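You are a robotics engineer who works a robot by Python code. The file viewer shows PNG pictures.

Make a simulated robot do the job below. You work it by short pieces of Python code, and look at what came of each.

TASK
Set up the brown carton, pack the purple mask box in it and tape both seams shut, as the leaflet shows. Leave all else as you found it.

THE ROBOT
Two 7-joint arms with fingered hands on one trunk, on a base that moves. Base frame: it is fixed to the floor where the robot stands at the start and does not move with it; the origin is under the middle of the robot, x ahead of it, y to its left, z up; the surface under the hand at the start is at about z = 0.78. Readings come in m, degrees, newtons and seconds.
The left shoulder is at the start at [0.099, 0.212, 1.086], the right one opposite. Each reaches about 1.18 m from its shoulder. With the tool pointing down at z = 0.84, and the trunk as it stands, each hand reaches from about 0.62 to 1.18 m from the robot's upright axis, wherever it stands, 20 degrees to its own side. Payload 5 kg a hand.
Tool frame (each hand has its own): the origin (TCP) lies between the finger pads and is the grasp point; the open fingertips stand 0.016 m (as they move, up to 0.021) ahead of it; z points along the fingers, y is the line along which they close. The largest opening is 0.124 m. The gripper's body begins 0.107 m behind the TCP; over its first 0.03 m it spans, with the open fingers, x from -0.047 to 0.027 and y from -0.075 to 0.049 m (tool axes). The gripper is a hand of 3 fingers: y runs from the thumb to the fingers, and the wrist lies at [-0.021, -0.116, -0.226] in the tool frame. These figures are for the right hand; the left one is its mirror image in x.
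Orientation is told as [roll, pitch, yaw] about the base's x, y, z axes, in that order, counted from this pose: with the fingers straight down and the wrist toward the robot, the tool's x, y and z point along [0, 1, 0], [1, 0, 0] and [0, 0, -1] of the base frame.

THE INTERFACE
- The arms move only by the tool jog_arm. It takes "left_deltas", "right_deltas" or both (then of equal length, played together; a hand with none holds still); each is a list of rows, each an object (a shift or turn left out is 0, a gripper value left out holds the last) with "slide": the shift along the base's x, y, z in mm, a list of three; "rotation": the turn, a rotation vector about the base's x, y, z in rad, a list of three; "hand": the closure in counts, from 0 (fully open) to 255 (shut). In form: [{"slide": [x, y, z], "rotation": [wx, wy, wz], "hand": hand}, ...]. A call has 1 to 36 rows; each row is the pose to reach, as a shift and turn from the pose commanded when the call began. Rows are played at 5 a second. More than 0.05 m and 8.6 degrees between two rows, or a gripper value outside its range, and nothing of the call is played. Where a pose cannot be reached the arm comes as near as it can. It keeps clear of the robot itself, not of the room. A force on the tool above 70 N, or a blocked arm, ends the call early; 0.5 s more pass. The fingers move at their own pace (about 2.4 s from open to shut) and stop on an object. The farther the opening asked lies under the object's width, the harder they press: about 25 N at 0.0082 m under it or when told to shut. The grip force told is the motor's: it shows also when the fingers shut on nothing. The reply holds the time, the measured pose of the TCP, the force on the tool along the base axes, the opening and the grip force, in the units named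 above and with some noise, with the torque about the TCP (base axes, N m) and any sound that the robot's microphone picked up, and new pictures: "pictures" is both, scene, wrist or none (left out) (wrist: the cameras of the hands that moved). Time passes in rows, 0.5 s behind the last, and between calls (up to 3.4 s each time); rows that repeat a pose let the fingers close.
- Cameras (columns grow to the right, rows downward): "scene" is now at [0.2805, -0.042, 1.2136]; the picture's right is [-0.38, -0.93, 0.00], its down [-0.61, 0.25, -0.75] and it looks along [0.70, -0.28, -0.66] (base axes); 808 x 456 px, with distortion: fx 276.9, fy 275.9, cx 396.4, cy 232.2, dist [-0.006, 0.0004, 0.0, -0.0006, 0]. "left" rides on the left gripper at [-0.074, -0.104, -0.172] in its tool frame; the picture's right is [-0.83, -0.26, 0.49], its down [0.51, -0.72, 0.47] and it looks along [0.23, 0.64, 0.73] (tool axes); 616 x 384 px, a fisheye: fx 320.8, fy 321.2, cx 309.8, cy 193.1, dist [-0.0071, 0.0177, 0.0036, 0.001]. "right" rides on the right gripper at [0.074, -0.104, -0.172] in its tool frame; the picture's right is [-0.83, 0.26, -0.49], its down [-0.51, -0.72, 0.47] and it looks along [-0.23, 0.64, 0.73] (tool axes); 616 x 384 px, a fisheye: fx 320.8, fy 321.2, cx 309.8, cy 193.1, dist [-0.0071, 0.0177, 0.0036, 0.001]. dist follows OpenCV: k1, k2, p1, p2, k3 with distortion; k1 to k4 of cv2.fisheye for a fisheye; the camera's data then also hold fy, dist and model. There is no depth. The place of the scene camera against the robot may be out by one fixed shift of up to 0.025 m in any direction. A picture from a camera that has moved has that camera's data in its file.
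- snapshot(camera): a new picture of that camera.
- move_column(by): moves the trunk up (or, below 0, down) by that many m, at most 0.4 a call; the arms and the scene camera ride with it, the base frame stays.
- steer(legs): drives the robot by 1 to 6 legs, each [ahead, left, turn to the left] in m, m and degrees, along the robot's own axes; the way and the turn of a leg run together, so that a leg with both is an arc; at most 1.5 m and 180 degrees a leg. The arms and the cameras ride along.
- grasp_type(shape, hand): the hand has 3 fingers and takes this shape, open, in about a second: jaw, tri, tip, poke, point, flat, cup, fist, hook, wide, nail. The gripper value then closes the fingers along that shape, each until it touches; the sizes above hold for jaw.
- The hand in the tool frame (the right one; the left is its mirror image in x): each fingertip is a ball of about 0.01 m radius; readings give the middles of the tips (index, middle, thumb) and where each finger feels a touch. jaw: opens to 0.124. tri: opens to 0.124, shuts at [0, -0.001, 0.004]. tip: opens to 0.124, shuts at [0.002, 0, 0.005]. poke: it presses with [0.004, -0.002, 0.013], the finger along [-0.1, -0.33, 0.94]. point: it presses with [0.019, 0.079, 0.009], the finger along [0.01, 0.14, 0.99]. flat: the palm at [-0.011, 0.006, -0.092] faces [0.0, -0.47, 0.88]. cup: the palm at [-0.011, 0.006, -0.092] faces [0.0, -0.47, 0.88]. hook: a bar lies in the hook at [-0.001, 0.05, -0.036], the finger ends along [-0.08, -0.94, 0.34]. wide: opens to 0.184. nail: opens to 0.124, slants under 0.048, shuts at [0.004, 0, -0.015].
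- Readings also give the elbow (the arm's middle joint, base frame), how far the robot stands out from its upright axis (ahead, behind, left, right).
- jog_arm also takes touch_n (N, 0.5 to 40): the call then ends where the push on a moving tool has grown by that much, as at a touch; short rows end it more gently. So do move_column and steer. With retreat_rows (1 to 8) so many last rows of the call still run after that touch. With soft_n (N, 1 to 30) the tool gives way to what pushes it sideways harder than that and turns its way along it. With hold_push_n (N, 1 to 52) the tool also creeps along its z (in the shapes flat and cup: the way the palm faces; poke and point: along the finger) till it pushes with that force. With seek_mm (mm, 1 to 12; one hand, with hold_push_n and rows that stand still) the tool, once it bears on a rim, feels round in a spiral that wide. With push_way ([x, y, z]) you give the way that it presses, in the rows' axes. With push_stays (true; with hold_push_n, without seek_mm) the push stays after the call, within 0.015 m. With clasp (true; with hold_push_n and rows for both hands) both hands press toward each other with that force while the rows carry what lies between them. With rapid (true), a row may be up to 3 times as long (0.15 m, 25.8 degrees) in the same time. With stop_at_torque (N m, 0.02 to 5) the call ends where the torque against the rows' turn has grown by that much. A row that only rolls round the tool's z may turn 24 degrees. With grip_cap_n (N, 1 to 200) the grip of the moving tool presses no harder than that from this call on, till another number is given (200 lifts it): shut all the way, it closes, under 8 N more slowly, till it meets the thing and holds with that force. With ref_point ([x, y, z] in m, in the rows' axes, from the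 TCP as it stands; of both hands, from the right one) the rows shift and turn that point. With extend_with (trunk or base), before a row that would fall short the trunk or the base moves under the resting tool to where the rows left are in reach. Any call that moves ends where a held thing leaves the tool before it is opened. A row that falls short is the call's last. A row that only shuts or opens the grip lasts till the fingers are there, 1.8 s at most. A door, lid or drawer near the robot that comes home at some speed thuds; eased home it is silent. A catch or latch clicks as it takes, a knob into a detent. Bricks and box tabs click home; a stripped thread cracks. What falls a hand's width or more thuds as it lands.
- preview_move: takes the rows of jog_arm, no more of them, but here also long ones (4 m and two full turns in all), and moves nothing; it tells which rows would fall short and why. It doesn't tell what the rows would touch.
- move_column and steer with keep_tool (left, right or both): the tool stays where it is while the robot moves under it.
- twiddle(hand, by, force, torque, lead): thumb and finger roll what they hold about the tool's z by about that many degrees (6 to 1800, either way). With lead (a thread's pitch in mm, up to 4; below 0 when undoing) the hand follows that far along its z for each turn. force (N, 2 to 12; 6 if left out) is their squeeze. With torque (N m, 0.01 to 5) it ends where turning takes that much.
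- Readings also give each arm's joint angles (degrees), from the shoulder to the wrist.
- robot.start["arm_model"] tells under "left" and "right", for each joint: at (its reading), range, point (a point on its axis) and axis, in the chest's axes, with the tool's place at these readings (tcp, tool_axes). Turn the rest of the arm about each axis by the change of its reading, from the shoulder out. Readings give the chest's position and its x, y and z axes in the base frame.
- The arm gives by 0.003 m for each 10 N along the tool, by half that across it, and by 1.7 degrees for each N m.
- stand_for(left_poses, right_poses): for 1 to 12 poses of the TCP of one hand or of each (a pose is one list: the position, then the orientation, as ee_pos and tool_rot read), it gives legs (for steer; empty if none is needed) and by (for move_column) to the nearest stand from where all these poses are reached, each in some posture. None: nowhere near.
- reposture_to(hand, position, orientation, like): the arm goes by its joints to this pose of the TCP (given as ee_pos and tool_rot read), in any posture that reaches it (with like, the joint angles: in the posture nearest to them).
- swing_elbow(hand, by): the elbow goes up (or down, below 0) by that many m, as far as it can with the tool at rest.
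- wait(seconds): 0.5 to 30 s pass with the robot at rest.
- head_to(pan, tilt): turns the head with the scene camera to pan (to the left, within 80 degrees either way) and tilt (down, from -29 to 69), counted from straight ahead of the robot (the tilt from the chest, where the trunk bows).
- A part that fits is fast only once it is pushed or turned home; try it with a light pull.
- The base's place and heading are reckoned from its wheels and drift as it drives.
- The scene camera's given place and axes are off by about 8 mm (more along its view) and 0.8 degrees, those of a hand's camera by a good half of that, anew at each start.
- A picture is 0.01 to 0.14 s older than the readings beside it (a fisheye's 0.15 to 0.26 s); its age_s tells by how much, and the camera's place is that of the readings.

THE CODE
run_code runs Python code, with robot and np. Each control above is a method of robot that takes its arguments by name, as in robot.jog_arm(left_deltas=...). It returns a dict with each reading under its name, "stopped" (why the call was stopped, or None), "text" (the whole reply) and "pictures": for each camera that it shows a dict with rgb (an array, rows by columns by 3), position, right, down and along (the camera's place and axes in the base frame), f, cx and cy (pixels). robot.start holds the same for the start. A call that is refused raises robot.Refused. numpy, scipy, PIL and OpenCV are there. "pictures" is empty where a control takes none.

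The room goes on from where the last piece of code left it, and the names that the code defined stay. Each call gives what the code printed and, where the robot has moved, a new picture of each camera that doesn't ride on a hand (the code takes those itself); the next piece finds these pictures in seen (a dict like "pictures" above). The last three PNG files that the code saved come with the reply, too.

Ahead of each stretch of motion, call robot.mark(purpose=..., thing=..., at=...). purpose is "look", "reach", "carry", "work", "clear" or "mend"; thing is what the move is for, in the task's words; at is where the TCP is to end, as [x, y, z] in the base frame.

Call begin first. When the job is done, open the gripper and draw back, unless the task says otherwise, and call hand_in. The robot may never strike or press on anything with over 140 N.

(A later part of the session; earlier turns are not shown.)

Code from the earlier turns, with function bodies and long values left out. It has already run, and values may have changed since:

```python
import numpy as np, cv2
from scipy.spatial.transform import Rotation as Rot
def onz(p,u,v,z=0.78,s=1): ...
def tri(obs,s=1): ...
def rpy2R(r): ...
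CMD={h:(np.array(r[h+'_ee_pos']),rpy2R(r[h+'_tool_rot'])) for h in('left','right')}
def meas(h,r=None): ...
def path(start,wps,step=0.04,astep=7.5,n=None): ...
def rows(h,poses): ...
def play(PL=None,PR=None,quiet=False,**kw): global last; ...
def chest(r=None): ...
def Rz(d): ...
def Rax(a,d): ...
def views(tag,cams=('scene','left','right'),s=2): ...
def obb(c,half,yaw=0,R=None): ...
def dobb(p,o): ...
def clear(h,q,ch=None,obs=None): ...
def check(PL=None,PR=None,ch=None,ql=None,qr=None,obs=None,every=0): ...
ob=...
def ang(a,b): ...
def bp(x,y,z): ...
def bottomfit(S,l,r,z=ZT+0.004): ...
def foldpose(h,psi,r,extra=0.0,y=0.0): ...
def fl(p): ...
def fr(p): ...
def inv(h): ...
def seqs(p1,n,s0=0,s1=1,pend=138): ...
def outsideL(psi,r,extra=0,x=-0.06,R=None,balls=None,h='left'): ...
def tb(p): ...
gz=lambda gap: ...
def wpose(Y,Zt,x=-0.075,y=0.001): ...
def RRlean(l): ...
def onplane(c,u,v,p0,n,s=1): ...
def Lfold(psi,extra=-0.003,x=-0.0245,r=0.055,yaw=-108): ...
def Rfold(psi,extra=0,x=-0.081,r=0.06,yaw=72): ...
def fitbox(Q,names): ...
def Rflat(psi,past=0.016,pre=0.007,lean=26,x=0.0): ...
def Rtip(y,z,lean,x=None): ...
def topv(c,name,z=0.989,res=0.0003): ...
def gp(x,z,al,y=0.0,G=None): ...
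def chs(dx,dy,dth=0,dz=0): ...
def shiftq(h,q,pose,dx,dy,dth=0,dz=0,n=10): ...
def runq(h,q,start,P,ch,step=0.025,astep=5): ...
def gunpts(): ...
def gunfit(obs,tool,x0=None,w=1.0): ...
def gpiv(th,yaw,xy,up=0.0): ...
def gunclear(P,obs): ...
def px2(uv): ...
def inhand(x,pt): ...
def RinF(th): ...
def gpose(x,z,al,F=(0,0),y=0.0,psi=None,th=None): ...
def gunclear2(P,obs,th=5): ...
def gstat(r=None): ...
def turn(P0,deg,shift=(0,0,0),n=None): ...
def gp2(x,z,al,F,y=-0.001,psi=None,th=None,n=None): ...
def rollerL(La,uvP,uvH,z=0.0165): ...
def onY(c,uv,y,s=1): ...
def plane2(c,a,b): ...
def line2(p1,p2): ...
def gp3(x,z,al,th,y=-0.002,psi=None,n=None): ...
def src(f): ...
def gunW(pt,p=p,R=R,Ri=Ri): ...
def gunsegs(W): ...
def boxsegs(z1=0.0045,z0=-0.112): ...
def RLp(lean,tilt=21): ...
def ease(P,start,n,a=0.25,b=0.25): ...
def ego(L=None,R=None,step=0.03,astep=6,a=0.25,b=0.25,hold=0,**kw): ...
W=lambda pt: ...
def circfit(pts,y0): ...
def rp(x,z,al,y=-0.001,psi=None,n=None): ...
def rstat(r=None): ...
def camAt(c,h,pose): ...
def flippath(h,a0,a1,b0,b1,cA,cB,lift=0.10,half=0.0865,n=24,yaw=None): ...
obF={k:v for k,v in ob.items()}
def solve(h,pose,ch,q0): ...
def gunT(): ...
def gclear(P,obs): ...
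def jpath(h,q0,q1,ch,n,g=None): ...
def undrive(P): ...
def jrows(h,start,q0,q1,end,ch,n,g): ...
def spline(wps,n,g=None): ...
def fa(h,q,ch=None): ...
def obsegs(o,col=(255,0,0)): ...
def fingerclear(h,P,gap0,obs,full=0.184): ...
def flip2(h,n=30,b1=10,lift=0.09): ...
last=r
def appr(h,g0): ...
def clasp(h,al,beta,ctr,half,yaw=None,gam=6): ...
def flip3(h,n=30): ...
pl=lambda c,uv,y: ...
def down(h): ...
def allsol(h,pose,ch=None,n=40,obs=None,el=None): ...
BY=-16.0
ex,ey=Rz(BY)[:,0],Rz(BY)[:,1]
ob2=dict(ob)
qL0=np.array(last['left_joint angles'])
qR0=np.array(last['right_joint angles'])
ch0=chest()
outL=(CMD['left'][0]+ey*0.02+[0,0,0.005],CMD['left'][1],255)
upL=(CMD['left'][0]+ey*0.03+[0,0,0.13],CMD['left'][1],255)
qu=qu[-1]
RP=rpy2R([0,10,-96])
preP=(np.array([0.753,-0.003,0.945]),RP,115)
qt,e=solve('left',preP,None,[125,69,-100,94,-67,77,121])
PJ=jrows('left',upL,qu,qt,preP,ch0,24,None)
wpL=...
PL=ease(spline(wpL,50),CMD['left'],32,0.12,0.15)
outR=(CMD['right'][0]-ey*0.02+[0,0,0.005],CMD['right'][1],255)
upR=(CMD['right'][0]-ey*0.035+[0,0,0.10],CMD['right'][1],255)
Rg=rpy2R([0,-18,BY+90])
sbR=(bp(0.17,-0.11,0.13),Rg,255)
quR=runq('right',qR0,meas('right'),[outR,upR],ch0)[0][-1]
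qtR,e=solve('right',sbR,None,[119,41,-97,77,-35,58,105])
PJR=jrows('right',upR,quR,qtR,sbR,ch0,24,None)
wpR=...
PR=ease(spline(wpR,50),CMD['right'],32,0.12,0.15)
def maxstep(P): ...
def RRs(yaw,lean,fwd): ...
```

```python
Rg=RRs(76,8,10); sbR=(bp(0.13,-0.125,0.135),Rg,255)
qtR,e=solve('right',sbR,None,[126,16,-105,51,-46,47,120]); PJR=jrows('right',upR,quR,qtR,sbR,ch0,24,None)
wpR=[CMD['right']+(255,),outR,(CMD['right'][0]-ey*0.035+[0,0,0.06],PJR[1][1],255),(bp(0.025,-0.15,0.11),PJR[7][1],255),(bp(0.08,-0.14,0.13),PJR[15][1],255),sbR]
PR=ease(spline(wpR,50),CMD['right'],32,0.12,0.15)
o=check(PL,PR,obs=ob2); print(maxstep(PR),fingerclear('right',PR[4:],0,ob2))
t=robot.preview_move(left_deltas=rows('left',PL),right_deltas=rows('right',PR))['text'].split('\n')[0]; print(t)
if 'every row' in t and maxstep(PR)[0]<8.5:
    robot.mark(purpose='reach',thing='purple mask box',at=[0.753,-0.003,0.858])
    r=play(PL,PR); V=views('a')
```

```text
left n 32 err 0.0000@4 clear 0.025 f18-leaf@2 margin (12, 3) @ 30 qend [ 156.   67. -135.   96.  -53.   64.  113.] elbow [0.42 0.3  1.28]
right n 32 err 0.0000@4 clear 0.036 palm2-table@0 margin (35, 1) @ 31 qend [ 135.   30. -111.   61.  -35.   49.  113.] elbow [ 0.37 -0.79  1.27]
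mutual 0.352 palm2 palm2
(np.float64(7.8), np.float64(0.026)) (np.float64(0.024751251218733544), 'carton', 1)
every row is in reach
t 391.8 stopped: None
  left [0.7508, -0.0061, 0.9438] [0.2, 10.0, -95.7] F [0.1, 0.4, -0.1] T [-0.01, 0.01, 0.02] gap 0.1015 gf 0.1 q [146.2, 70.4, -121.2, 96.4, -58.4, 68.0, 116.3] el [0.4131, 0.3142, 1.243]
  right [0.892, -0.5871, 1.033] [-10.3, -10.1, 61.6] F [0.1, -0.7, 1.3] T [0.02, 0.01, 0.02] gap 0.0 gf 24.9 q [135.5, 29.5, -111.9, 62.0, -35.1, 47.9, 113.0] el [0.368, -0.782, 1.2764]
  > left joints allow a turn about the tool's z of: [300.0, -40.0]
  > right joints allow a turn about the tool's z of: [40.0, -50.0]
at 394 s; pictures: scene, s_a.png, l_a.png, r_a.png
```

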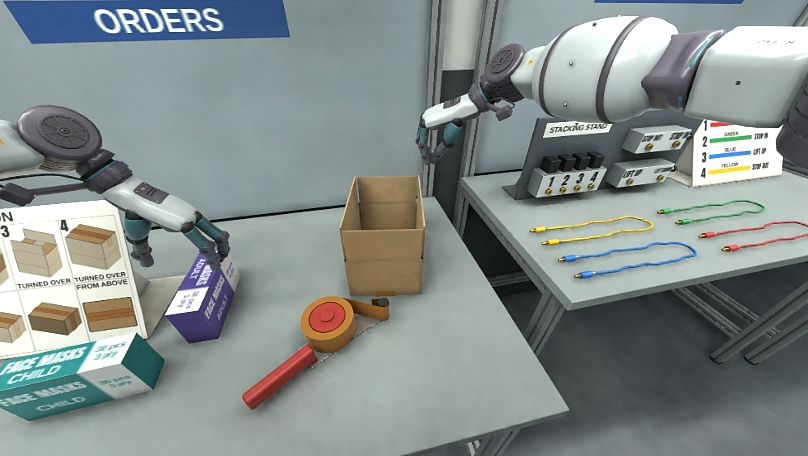

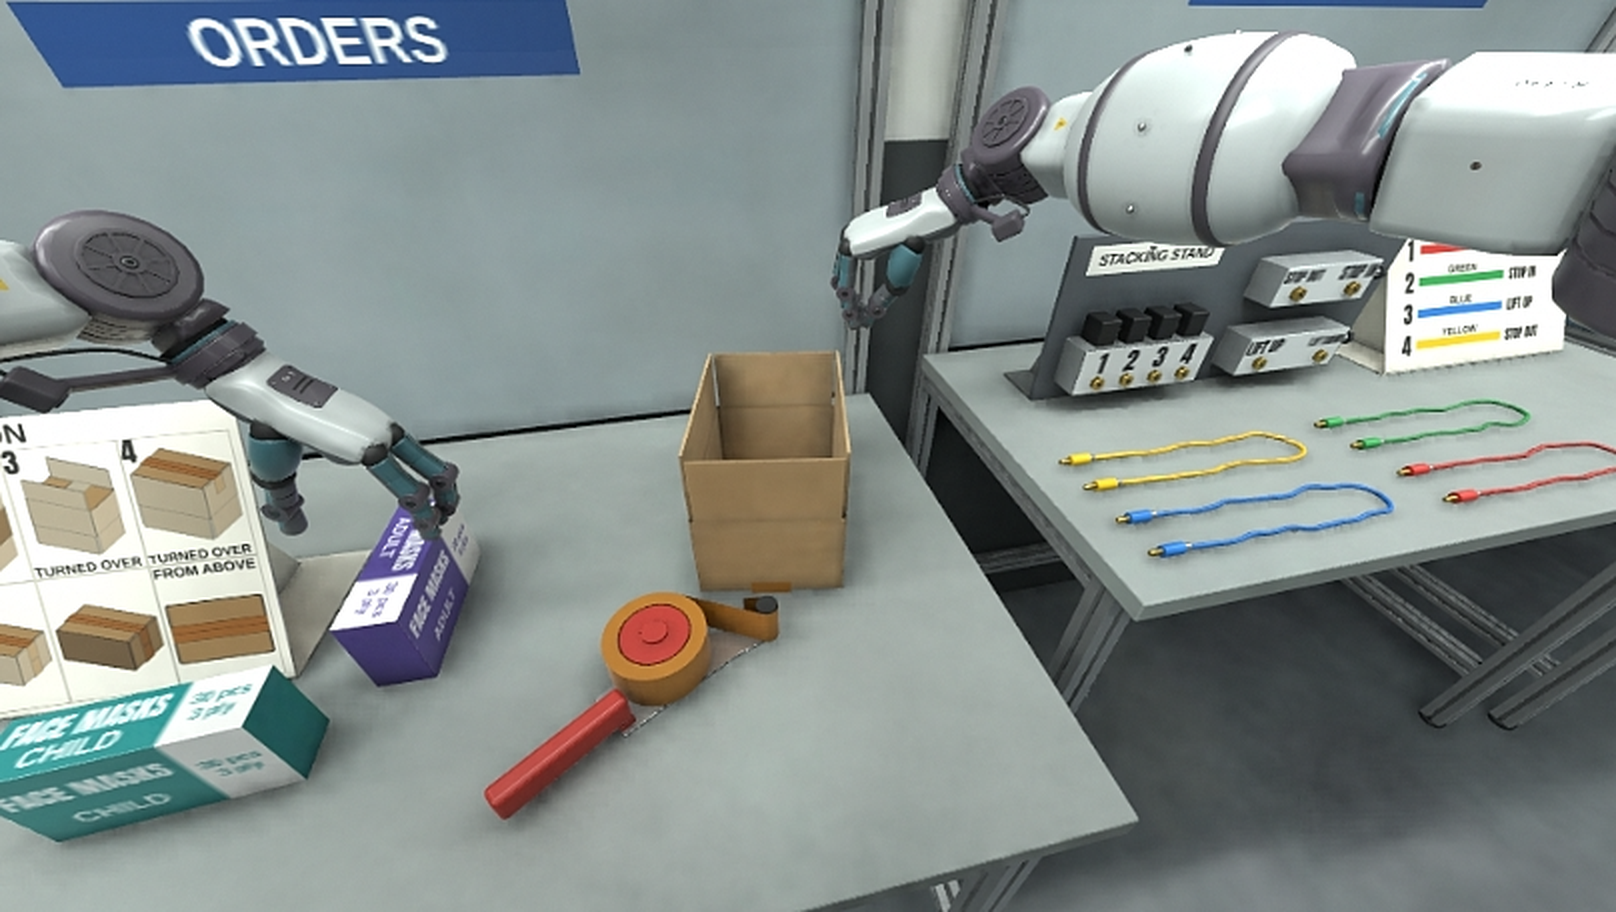

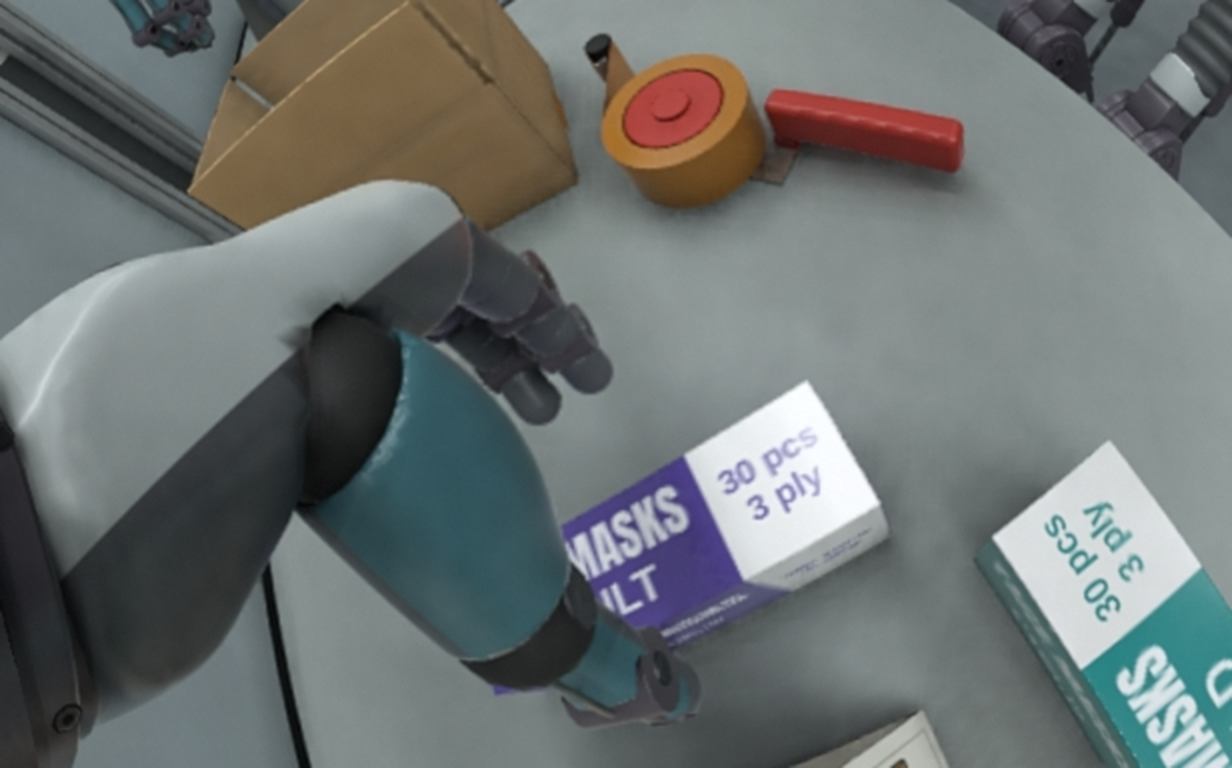

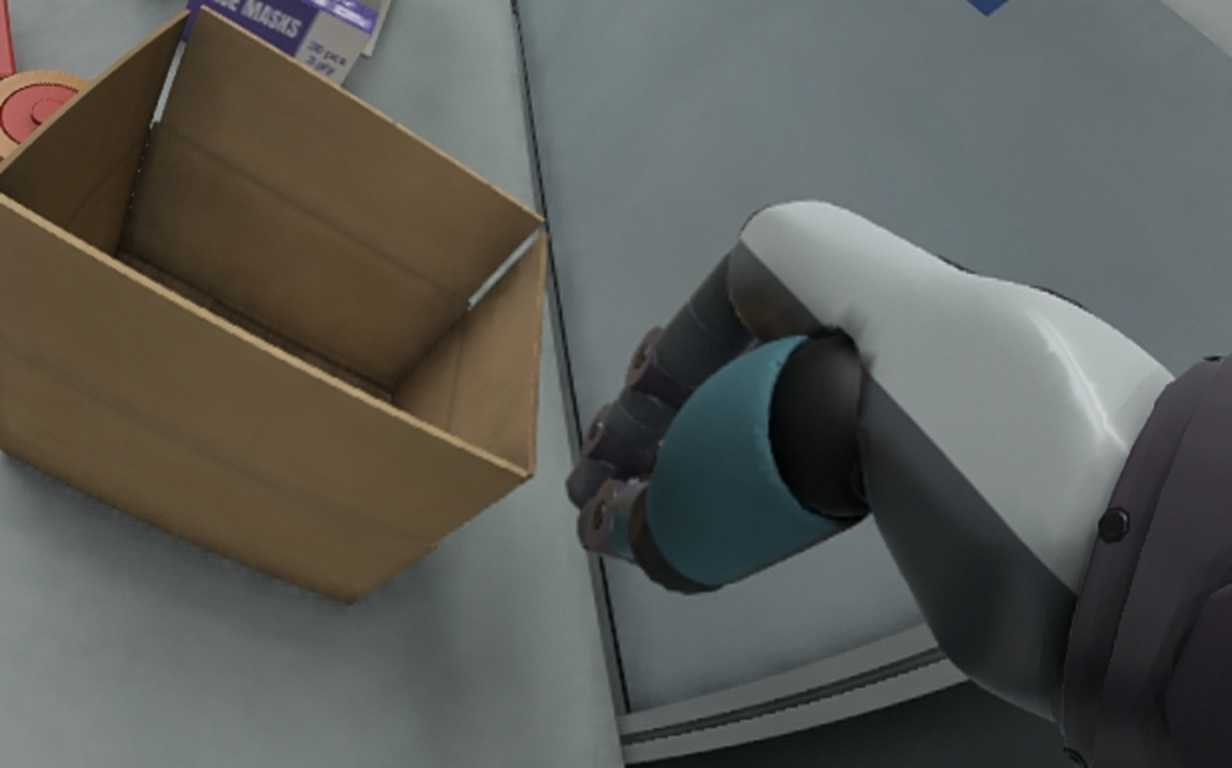

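```python
Sx,Lx,Rx=V['scene'],V['left'],V['right']
pn1,e1=tri([(Lx,807,381),(Sx,398,622)],2); pn2,e2=tri([(Lx,881,503),(Sx,331,630)],2); print(pn1.round(4),e1,pn2.round(4),e2)
zt=(pn1[2]+pn2[2])/2
for nm,uv in (('NR',(807,381)),('NL',(881,503)),('midR',(565,524)),('FL',(494,690))): print(nm,onz(Lx,*uv,z=zt,s=2).round(4))
Q={}
for n,obs_ in dict(NLh=[(Sx,681,459),(Rx,200,8),(Lx,412,2)],FLh=[(Sx,710,353),(Rx,544,222),(Lx,189,190)],FRh=[(Sx,840,352),(Rx,531,476),(Lx,231,75)],NRh=[(Sx,851,456),(Rx,-3,192)]).items():
    Q[n],e=tri(obs_,2); print(n,tb(Q[n]).round(4),e)
print(fitbox(Q,list(Q)))
for n,obs_ in dict(NLc=[(Sx,690,521),(Rx,155,124),(Lx,490,82)],FLc=[(Sx,717,404),(Rx,470,306),(Lx,None,None)][:2]).items():
    X,e=tri(obs_,2); print(n,tb(X).round(4),e)
print('bottom',[tb(onz(Sx,*uv,z=0.783,s=2)).round(4) for uv in ((701,589),(843,586))],tb(onz(Lx,578,182,z=0.783,s=2)).round(4),tb(onz(Rx,351,603,z=0.783,s=2)).round(4))
```

```text
[ 0.6722 -0.0296  0.8777] [0.0015, 0.0015] [0.6772 0.0295 0.8793] [0.0006, 0.0006]
NR [ 0.6733 -0.0304  0.8785]
NL [0.6776 0.029  0.8785]
midR [ 0.7968 -0.0406  0.8785]
FL [0.8664 0.0105 0.8785]
NLh [-0.1178  0.0869  0.0914] [0.0018, 0.0012, 0.002]
FLh [0.1167 0.0855 0.0932] [0.0003, 0.0005, 0.0003]
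FRh [ 0.1253 -0.0875  0.0903] [0.0033, 0.0028, 0.0015]
NRh [-0.1121 -0.0844  0.0899] [0.0029, 0.0029]
(array([ 0.8029, -0.4377]), np.float64(-15.540471516377087), array([[-0.0011, -0.0009],
       [ 0.007 ,  0.0002],
       [-0.    ,  0.0022],
       [-0.0058, -0.0014]]))
NLc [-0.1198  0.0864  0.008 ] [0.0025, 0.0004, 0.0028]
FLc [0.1194 0.0835 0.0106] [0.0004, 0.0004]
bottom [array([-0.1174,  0.0884, -0.1135]), array([-0.1132, -0.0881, -0.1135])] [-0.1174  0.0854 -0.1135] [ 0.126  -0.0875 -0.1135]
at 394 s; pictures: none, as the robot has not moved
```

```python
BC=np.array([0.8028,-0.4378,0.8975]); BY=-16.2; ex,ey=Rz(BY)[:,0],Rz(BY)[:,1]
ob2['carton']=obb(bp(0,0,-0.013),(0.124,0.089,0.104),BY)
RP=rpy2R([0,10,-95.6]); PP=np.array([0.754,-0.008,0.857])
PL=ease(path(CMD['left'],[(PP+[0,0,0.035],RP,125),(PP,RP,135)],0.015),CMD['left'],7,0.2,0.4)+[(PP,RP,255)]*4
o=check(PL,None,obs={k:v for k,v in ob2.items() if k!='purple'})
robot.mark(purpose='reach',thing='purple mask box',at=[float(x) for x in PP])
r=play(PL,None); print(r['left_fingertips'])
```

```text
left n 11 err 0.0000@5 clear 0.027 wr1-leaf@9 margin (24, 1) @ 0 qend [ 139.   69. -123.   95.  -59.   60.  113.] elbow [0.43 0.3  1.23]
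mutual 0.492 palm2 palm2
t 398.6 stopped: None
  left [0.7533, -0.011, 0.8553] [0.2, 9.9, -95.4] F [-0.2, 0.3, 2.1] T [-0.04, -0.01, 0.0] gap 0.05 gf 24.6 q [137.6, 69.1, -121.4, 95.3, -59.7, 60.3, 113.5] el [0.4301, 0.3019, 1.2182]
  > left_mean force: [-0.47, -0.06, 0.48]
  > left_touch: [[-0.0078, 0.026, 0.0066], [0.016, 0.0268, 0.0064], [0.0002, -0.0337, 0.0011]]
  > right_mean force: [0.18, 0.02, 0.12]
  > left joints allow a turn about the tool's z of: [310.0, -40.0]
[[-0.0078, 0.0337, 0.0055], [0.016, 0.0325, 0.0049], [-0.0007, -0.0405, 0.0041]]
at 399 s; pictures: scene
```

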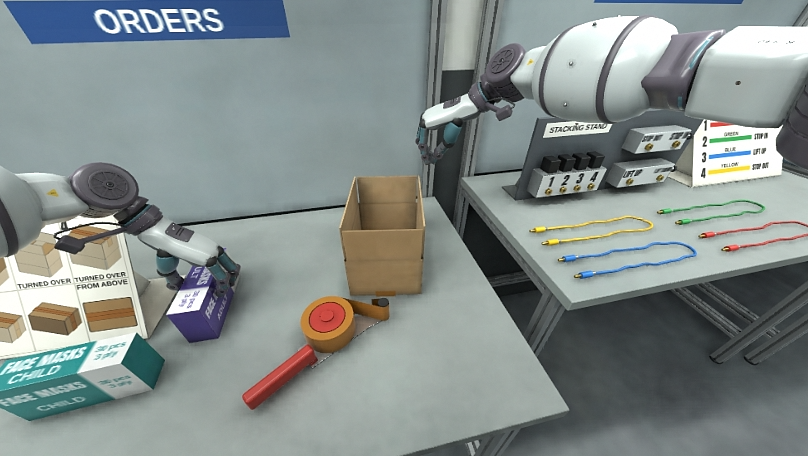

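```python
RC=rpy2R([0,10,BY-90]); PC=bp(-0.016,0.010,0); PC[2]=0.857+0.006
wp=[CMD['left']+(255,),(PP+[0,-0.004,0.06],RP,255),(np.array([0.76,-0.10,1.06]),rpy2R([0,10,-98]),255),(np.array([0.778,-0.29,1.115]),rpy2R([0,10,-103]),255),(PC+[0,0,0.235],RC,255)]
PL=ease(spline(wp,40),CMD['left'],22,0.2,0.3)
o=check(PL,None,obs={k:v for k,v in ob2.items() if k!='purple'}); print(maxstep(PL))
pc=np.array([[a,b,c] for a in(-0.081,0.113) for b in(-0.028,0.034) for c in(-0.077,0.022)])
print(min((dobb(p[0]+(p[1]@RP.T)@Rz(-5.6)@x,ob2[k]),k,i) for i,p in enumerate(PL) for x in pc for k in('carton','leaf','teal')))
robot.mark(purpose='carry',thing='purple mask box into the carton',at=[float(x) for x in PC])
r=play(PL+[PL[-1]]*2,None); print(r['left_fingertips']); V=views('a')
```

```text
left n 22 err 0.0000@17 clear 0.030 wr1-leaf@0 margin (19, 1) @ 9 qend [ 144.   26. -109.   73.  -48.   71.  128.] elbow [0.57 0.   1.34]
mutual 0.098 palm2 palm2
(np.float64(0.9), np.float64(0.035))
(np.float64(0.03249999999999993), 'carton', 21)
t 403.6 stopped: None
  left [0.7909, -0.4267, 1.0964] [0.3, 10.1, -105.7] F [0.1, 0.3, -1.1] T [0.01, -0.02, 0.0] gap 0.0497 gf 24.6 q [143.7, 26.4, -108.9, 73.8, -47.9, 69.9, 129.1] el [0.5752, 0.0022, 1.3414]
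  > left_mean force: [-0.3, 0.04, -1.72]
  > left_touch: [[-0.0084, 0.0256, 0.0065], [0.0159, 0.0256, 0.0061], [0.0011, -0.0345, 0.0014]]
  > right_mean force: [0.02, -0.08, 0.03]
  > left joints allow a turn about the tool's z of: [70.0, -40.0]
[[-0.0078, 0.0337, 0.0055], [0.016, 0.0325, 0.0049], [0.0015, -0.0411, 0.0031]]
at 406 s; pictures: scene, s_a.png, l_a.png, r_a.png
```

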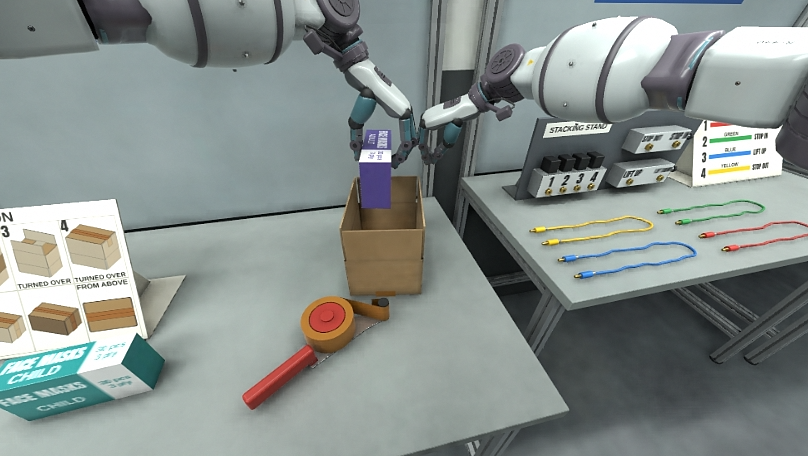

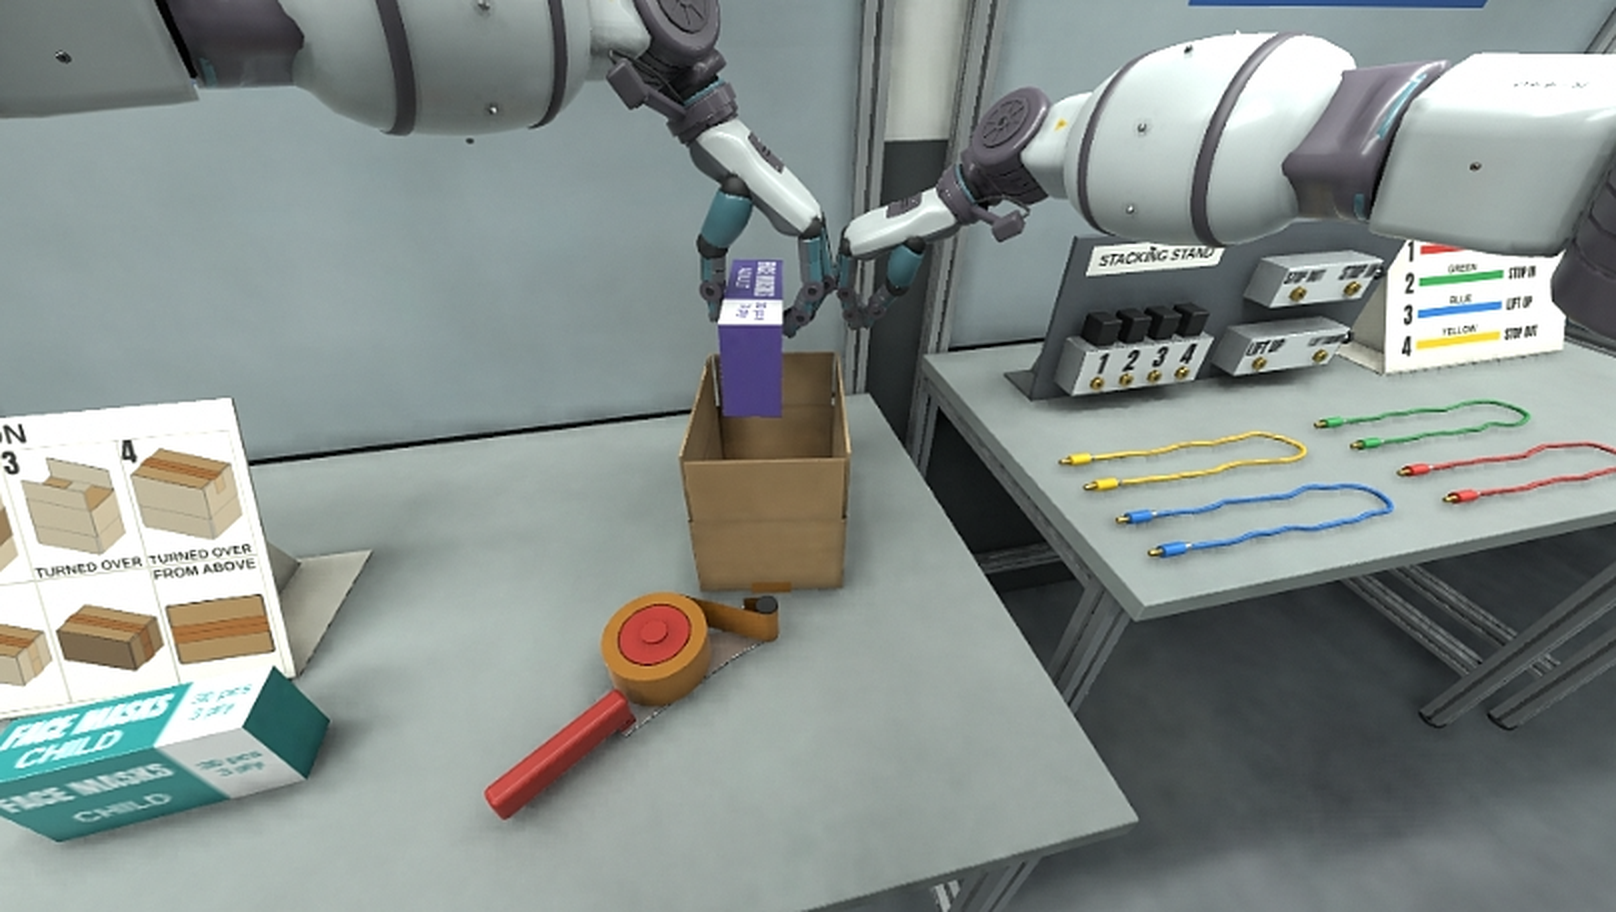

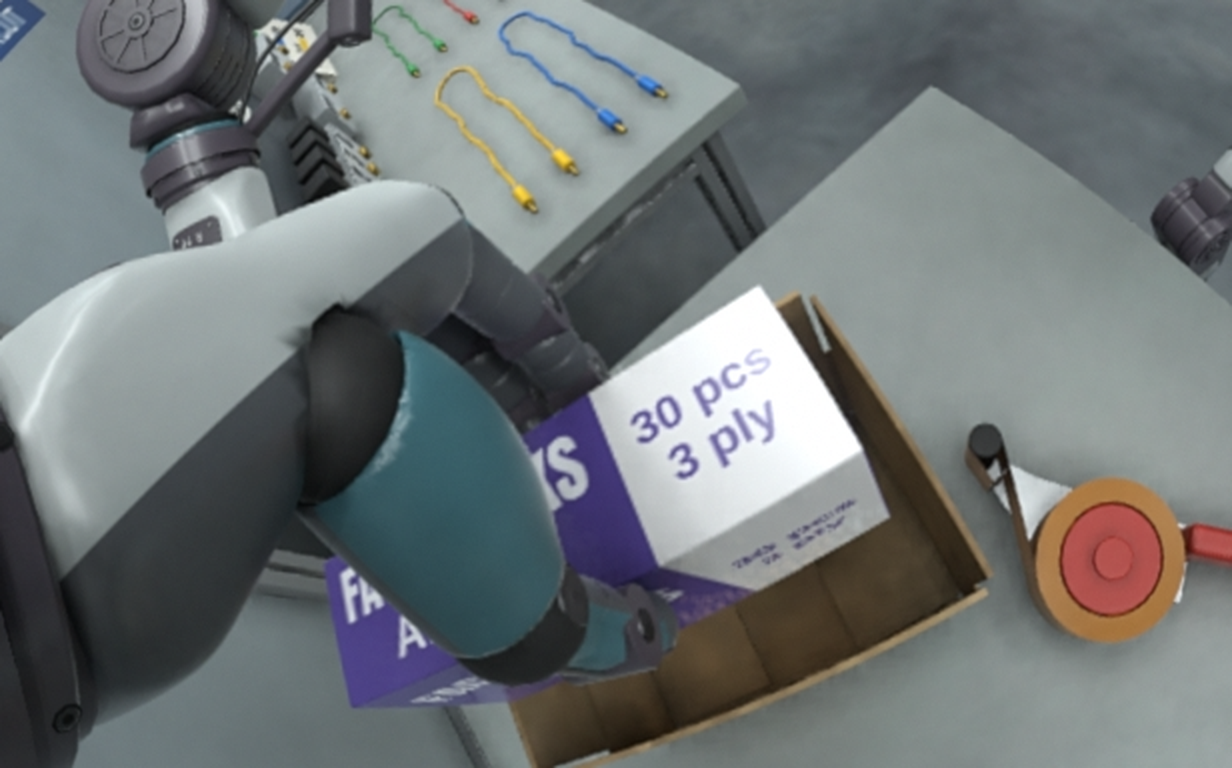

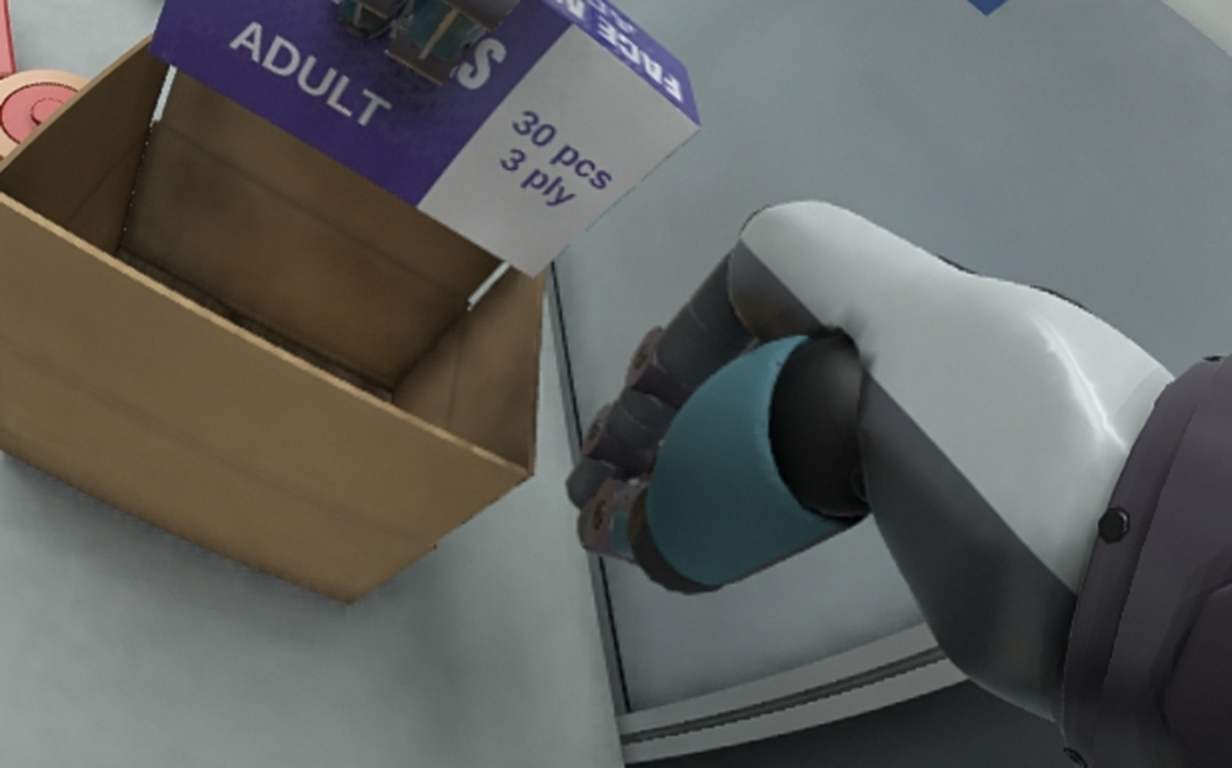

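```python
Sx,Lx,Rx=V['scene'],V['left'],V['right']
for n,obs_ in dict(nearRtop=[(Sx,782,324),(Lx,759,286)],nearLtop=[(Sx,720,323),(Lx,862,450)],nearLbot=[(Sx,724,415),(Lx,889,516)],nearRbot=[(Sx,781,416),(Rx,149,52)],farRtop=[(Sx,782,261),(Lx,326,562),(Rx,701,125)]).items():
    X,e=tri(obs_,2); print(n,tb(X).round(4),e)
PL=ease(path(CMD['left'],[(PC+[0,0,0.008],RC,255)],0.022),CMD['left'],14,0.2,0.35)
o=check(PL,None,obs=obF)
r=play(PL,None,touch_n=None) if False else None
```

```text
nearRtop [-0.0936 -0.0196  0.2225] [0.0011, 0.0011]
nearLtop [-0.0947  0.0369  0.2237] [0.0006, 0.0006]
nearLbot [-0.0957  0.0404  0.1259] [0.0016, 0.0016]
nearRbot [-0.0963 -0.016   0.1242] [0.0003, 0.0003]
farRtop [ 0.0914 -0.0154  0.2229] [0.0019, 0.0009, 0.0015]
left n 14 err 0.0000@11 clear 0.152 palm2-roll@13 margin (27, 1) @ 0 qend [ 130.   27. -114.   76.  -54.   55.  125.] elbow [ 0.6  -0.    1.24]
mutual 0.087 palm2 palm2
at 406 s; pictures: none, as the robot has not moved
```

```python
PC=PC+ey*0.002
PL=ease(path(CMD['left'],[(np.r_[PC[:2],0.868],RC,255)],0.022),CMD['left'],14,0.2,0.35)
r=play(PL,None)
r=play([(np.r_[PC[:2],z],RC,255) for z in np.arange(0.8655,0.852,-0.002)],None,touch_n=4)
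V=views('a',('scene','left'))
```

```text
t 410.8 stopped: None
  left [0.7901, -0.4247, 0.8657] [0.0, 10.1, -106.2] F [0.3, -0.9, -0.5] T [0.01, 0.04, 0.0] gap 0.0497 gf 24.6 q [129.9, 26.5, -114.4, 76.3, -54.1, 54.7, 124.7] el [0.5993, -0.0034, 1.2384]
  > left_touch: [[-0.0087, 0.0261, 0.0056], [0.0159, 0.0258, 0.0063], [0.0023, -0.0331, 0.0019]]
  > left joints allow a turn about the tool's z of: [80.0, -30.0]
t 412.2 stopped: stopped in row 4 (left hand): the force on the tool changed by as much as was asked; the commanded pose now lies on the row's line, as far along as the tool got
  left [0.7894, -0.4253, 0.8647] [0.0, 10.0, -106.2] F [0.4, -0.3, 0.6] T [-0.02, 0.06, -0.03] gap 0.0496 gf 25.2 q [129.7, 26.5, -114.4, 76.3, -54.2, 54.5, 124.7] el [0.5999, -0.002, 1.2349]
  > left_touch: [[-0.0092, 0.0247, 0.0063], [0.016, 0.026, 0.0056], [0.0004, -0.0342, 0.0025]]
  > left joints allow a turn about the tool's z of: [80.0, -30.0]
  > stopped in row 4 (left hand): the force on the tool changed by as much as was asked; the commanded pose now lies on the row's line, as far along as the tool got
at 413 s; pictures: scene, s_a.png, l_a.png
```

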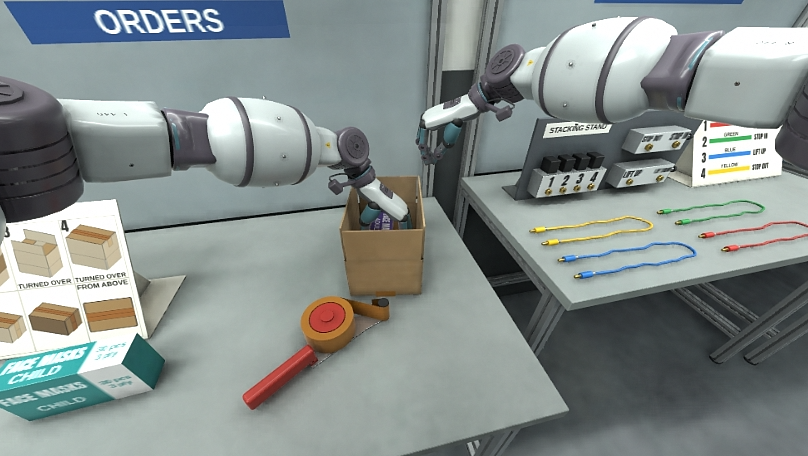

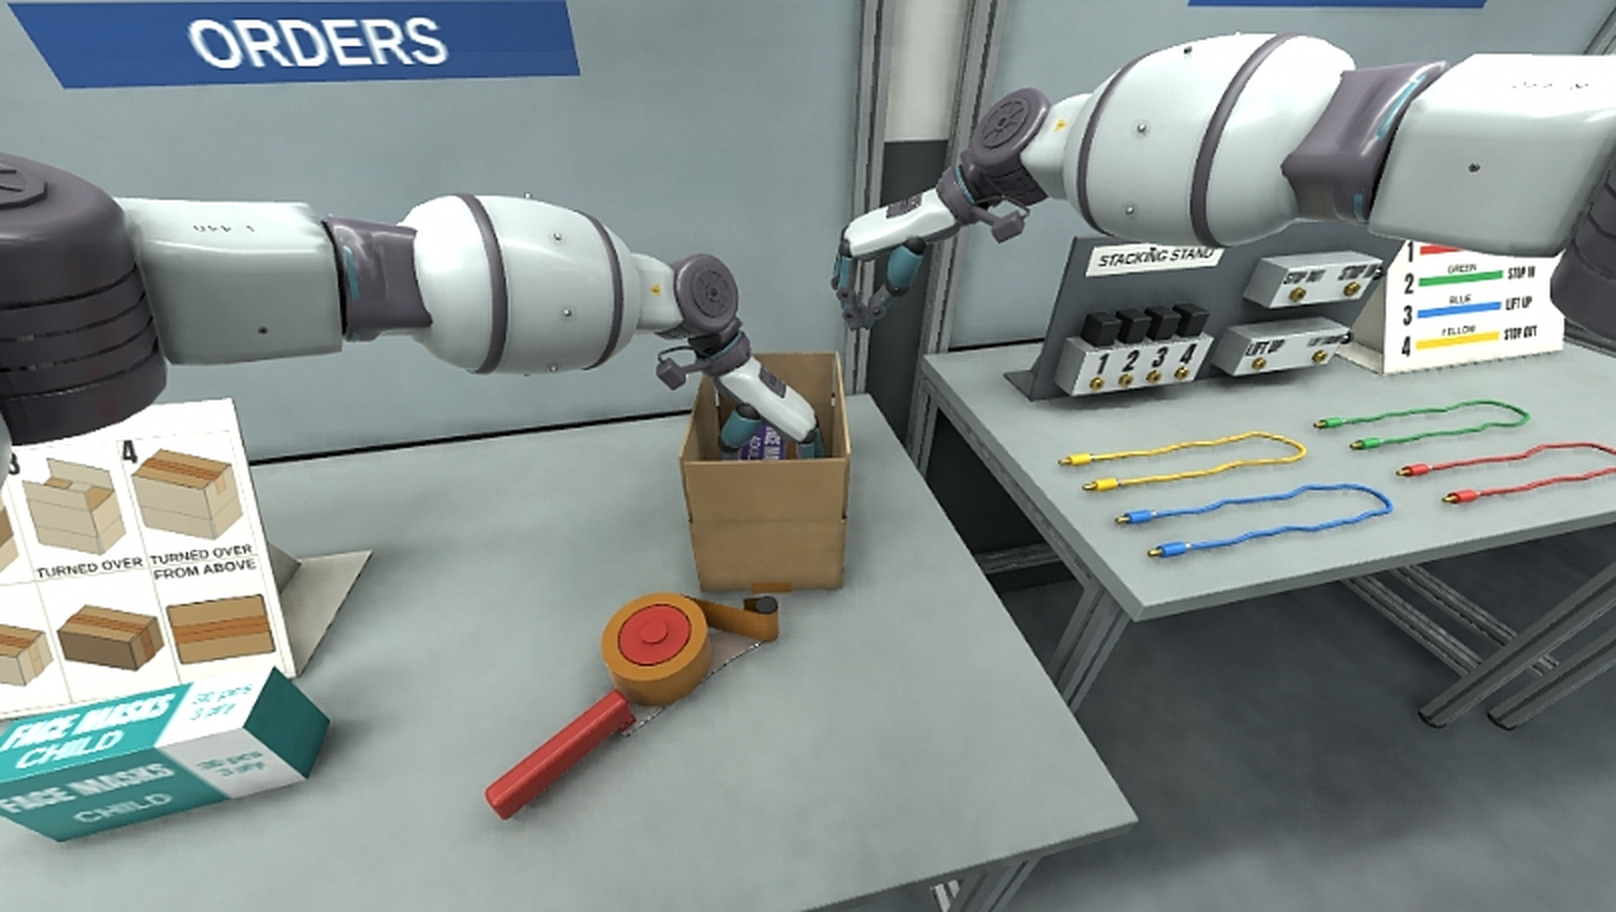

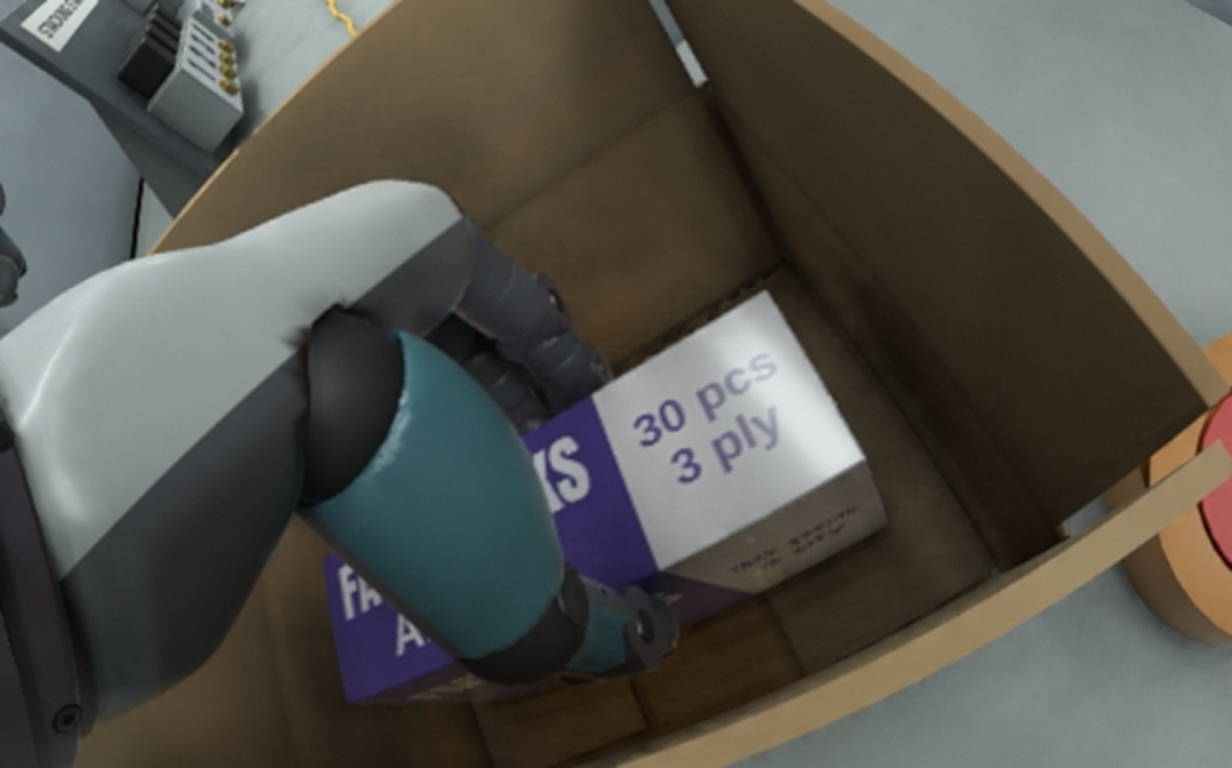

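```python
Rf=rpy2R([0,6,BY-90])
LEAD={'left':np.array([0.0157,0.0036,0.0026]),'right':np.array([0.008,0.0075,0.0042])}
def sfold(h,psi,extra=0.0,r0=0.072,y=0.0):
    side=1 if h=='left' else -1; R=Rf if h=='left' else Rg; a=np.radians(psi)
    d=Rz(BY)@np.array([side*np.sin(a),0,np.cos(a)]); n=Rz(BY)@np.array([-side*np.cos(a),0,np.sin(a)])
    return (bp(-side*0.119,y,0)+d*(r0-0.01*a)+n*(0.0115+extra)-R@LEAD[h],R,255)
sL,sR=sfold('left',0,0.012),sfold('right',0,0.012)
p0=CMD['left'][0]
wp=[CMD['left']+(155,),(p0+[0,0,0.05],RC,155),(bp(-0.02,0.011,0.085),RC,255),(bp(-0.075,0.006,0.13),Rf,255),(sL[0]+[0,0,0.05]-ex*0.002,Rf,255),(sL[0]+[0,0,0.02],Rf,255),sL]
PL=[CMD['left']+(155,)]*2+ease(spline(wp,50),CMD['left'],17,0.2,0.25)
PR=[CMD['right']+(255,)]*7+ease(spline([CMD['right']+(255,),(sR[0]+[0,0,0.058]-ey*0.03+ex*0.003,Rg,255),(sR[0]+[0,0,0.02],Rg,255),sR],30),CMD['right'],12,0.25,0.3)
o=check(PL,PR,obs=obF); print(maxstep(PL),[ (tb(p[0]).round(3).tolist(),p[2]) for p in PL[2::2]]); print([tb(p[0]).round(3).tolist() for p in PR[8::2]])
FL=[sfold('left',a) for a in (0,7,16,27,39,51,63,73,81,85)]; FR=[sfold('right',a) for a in (0,7,16,27,39,51,63,73,81,85)]
o2=check(FL,FR,ql=o['left'][-1],qr=o['right'][-1],obs={'lf':obb(bp(0,0.0855,0.045),(0.12,0.002,0.047),BY),'rf':obb(bp(0,-0.0855,0.045),(0.12,0.002,0.047),BY)})
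```

```text
left n 19 err 0.0000@9 clear 0.148 palm2-roll@0 margin (24, 1) @ 13 qend [ 142.   39. -115.  104.  -56.   50.  140.] elbow [0.56 0.1  1.31]
right n 19 err 0.0000@8 clear 0.179 palm2-wall@16 margin (35, 1) @ 0 qend [ 130.   19. -112.   55.  -35.   43.  114.] elbow [ 0.43 -0.71  1.24]
mutual 0.106 palm2 palm2
(np.float64(1.5), np.float64(0.031)) [([-0.016, 0.008, -0.029], 155), ([-0.017, 0.008, 0.001], 155), ([-0.015, 0.01, 0.051], 255), ([-0.026, 0.011, 0.096], 255), ([-0.065, 0.007, 0.126], 255), ([-0.124, 0.004, 0.14], 255), ([-0.16, 0.003, 0.123], 255), ([-0.158, 0.003, 0.087], 255), ([-0.158, 0.003, 0.075], 255)]
[[0.132, -0.112, 0.137], [0.144, -0.079, 0.142], [0.15, -0.046, 0.137], [0.149, -0.018, 0.114], [0.148, -0.009, 0.087], [0.148, -0.01, 0.076]]
left n 10 err 0.0000@7 clear 0.029 palm2-rf@9 margin (28, 1) @ 0 qend [ 135.   33. -114.   90.  -54.   51.  131.] elbow [0.58 0.05 1.27]
right n 10 err 0.0000@3 clear 0.028 palm1-rf@9 margin (29, 3) @ 8 qend [ 132.   26. -118.   75.  -39.   30.  121.] elbow [ 0.39 -0.77  1.25]
mutual 0.041 palm2 cam
at 413 s; pictures: none, as the robot has not moved
```

```python
robot.mark(purpose='reach',thing='short top flaps of the carton',at=[float(x) for x in sL[0]])
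r=play(PL,PR); print(r['left_fingertips']); V=views('a')
```

```text
t 418.8 stopped: None
  left [0.6508, -0.3893, 0.9713] [0.1, 6.4, -106.0] F [-0.5, -0.4, -0.1] T [0.01, 0.04, 0.01] gap 0.0001 gf 24.7 q [142.4, 38.6, -114.8, 104.3, -56.8, 50.0, 140.4] el [0.5582, 0.1014, 1.3129]
  right [0.9434, -0.4839, 0.9748] [-10.4, -10.1, 61.6] F [-0.3, -0.1, 0.0] T [-0.01, 0.0, -0.03] gap 0.0 gf 25.3 q [130.1, 18.3, -111.4, 54.5, -36.0, 43.0, 114.9] el [0.4287, -0.7126, 1.2418]
  > left joints allow a turn about the tool's z of: [330.0, -30.0]
  > right joints allow a turn about the tool's z of: [40.0, -30.0]
[[-0.008, 0.0062, 0.0051], [0.0157, 0.0036, 0.0047], [-0.0003, -0.0089, 0.0025]]
at 421 s; pictures: scene, s_a.png, l_a.png, r_a.png
```

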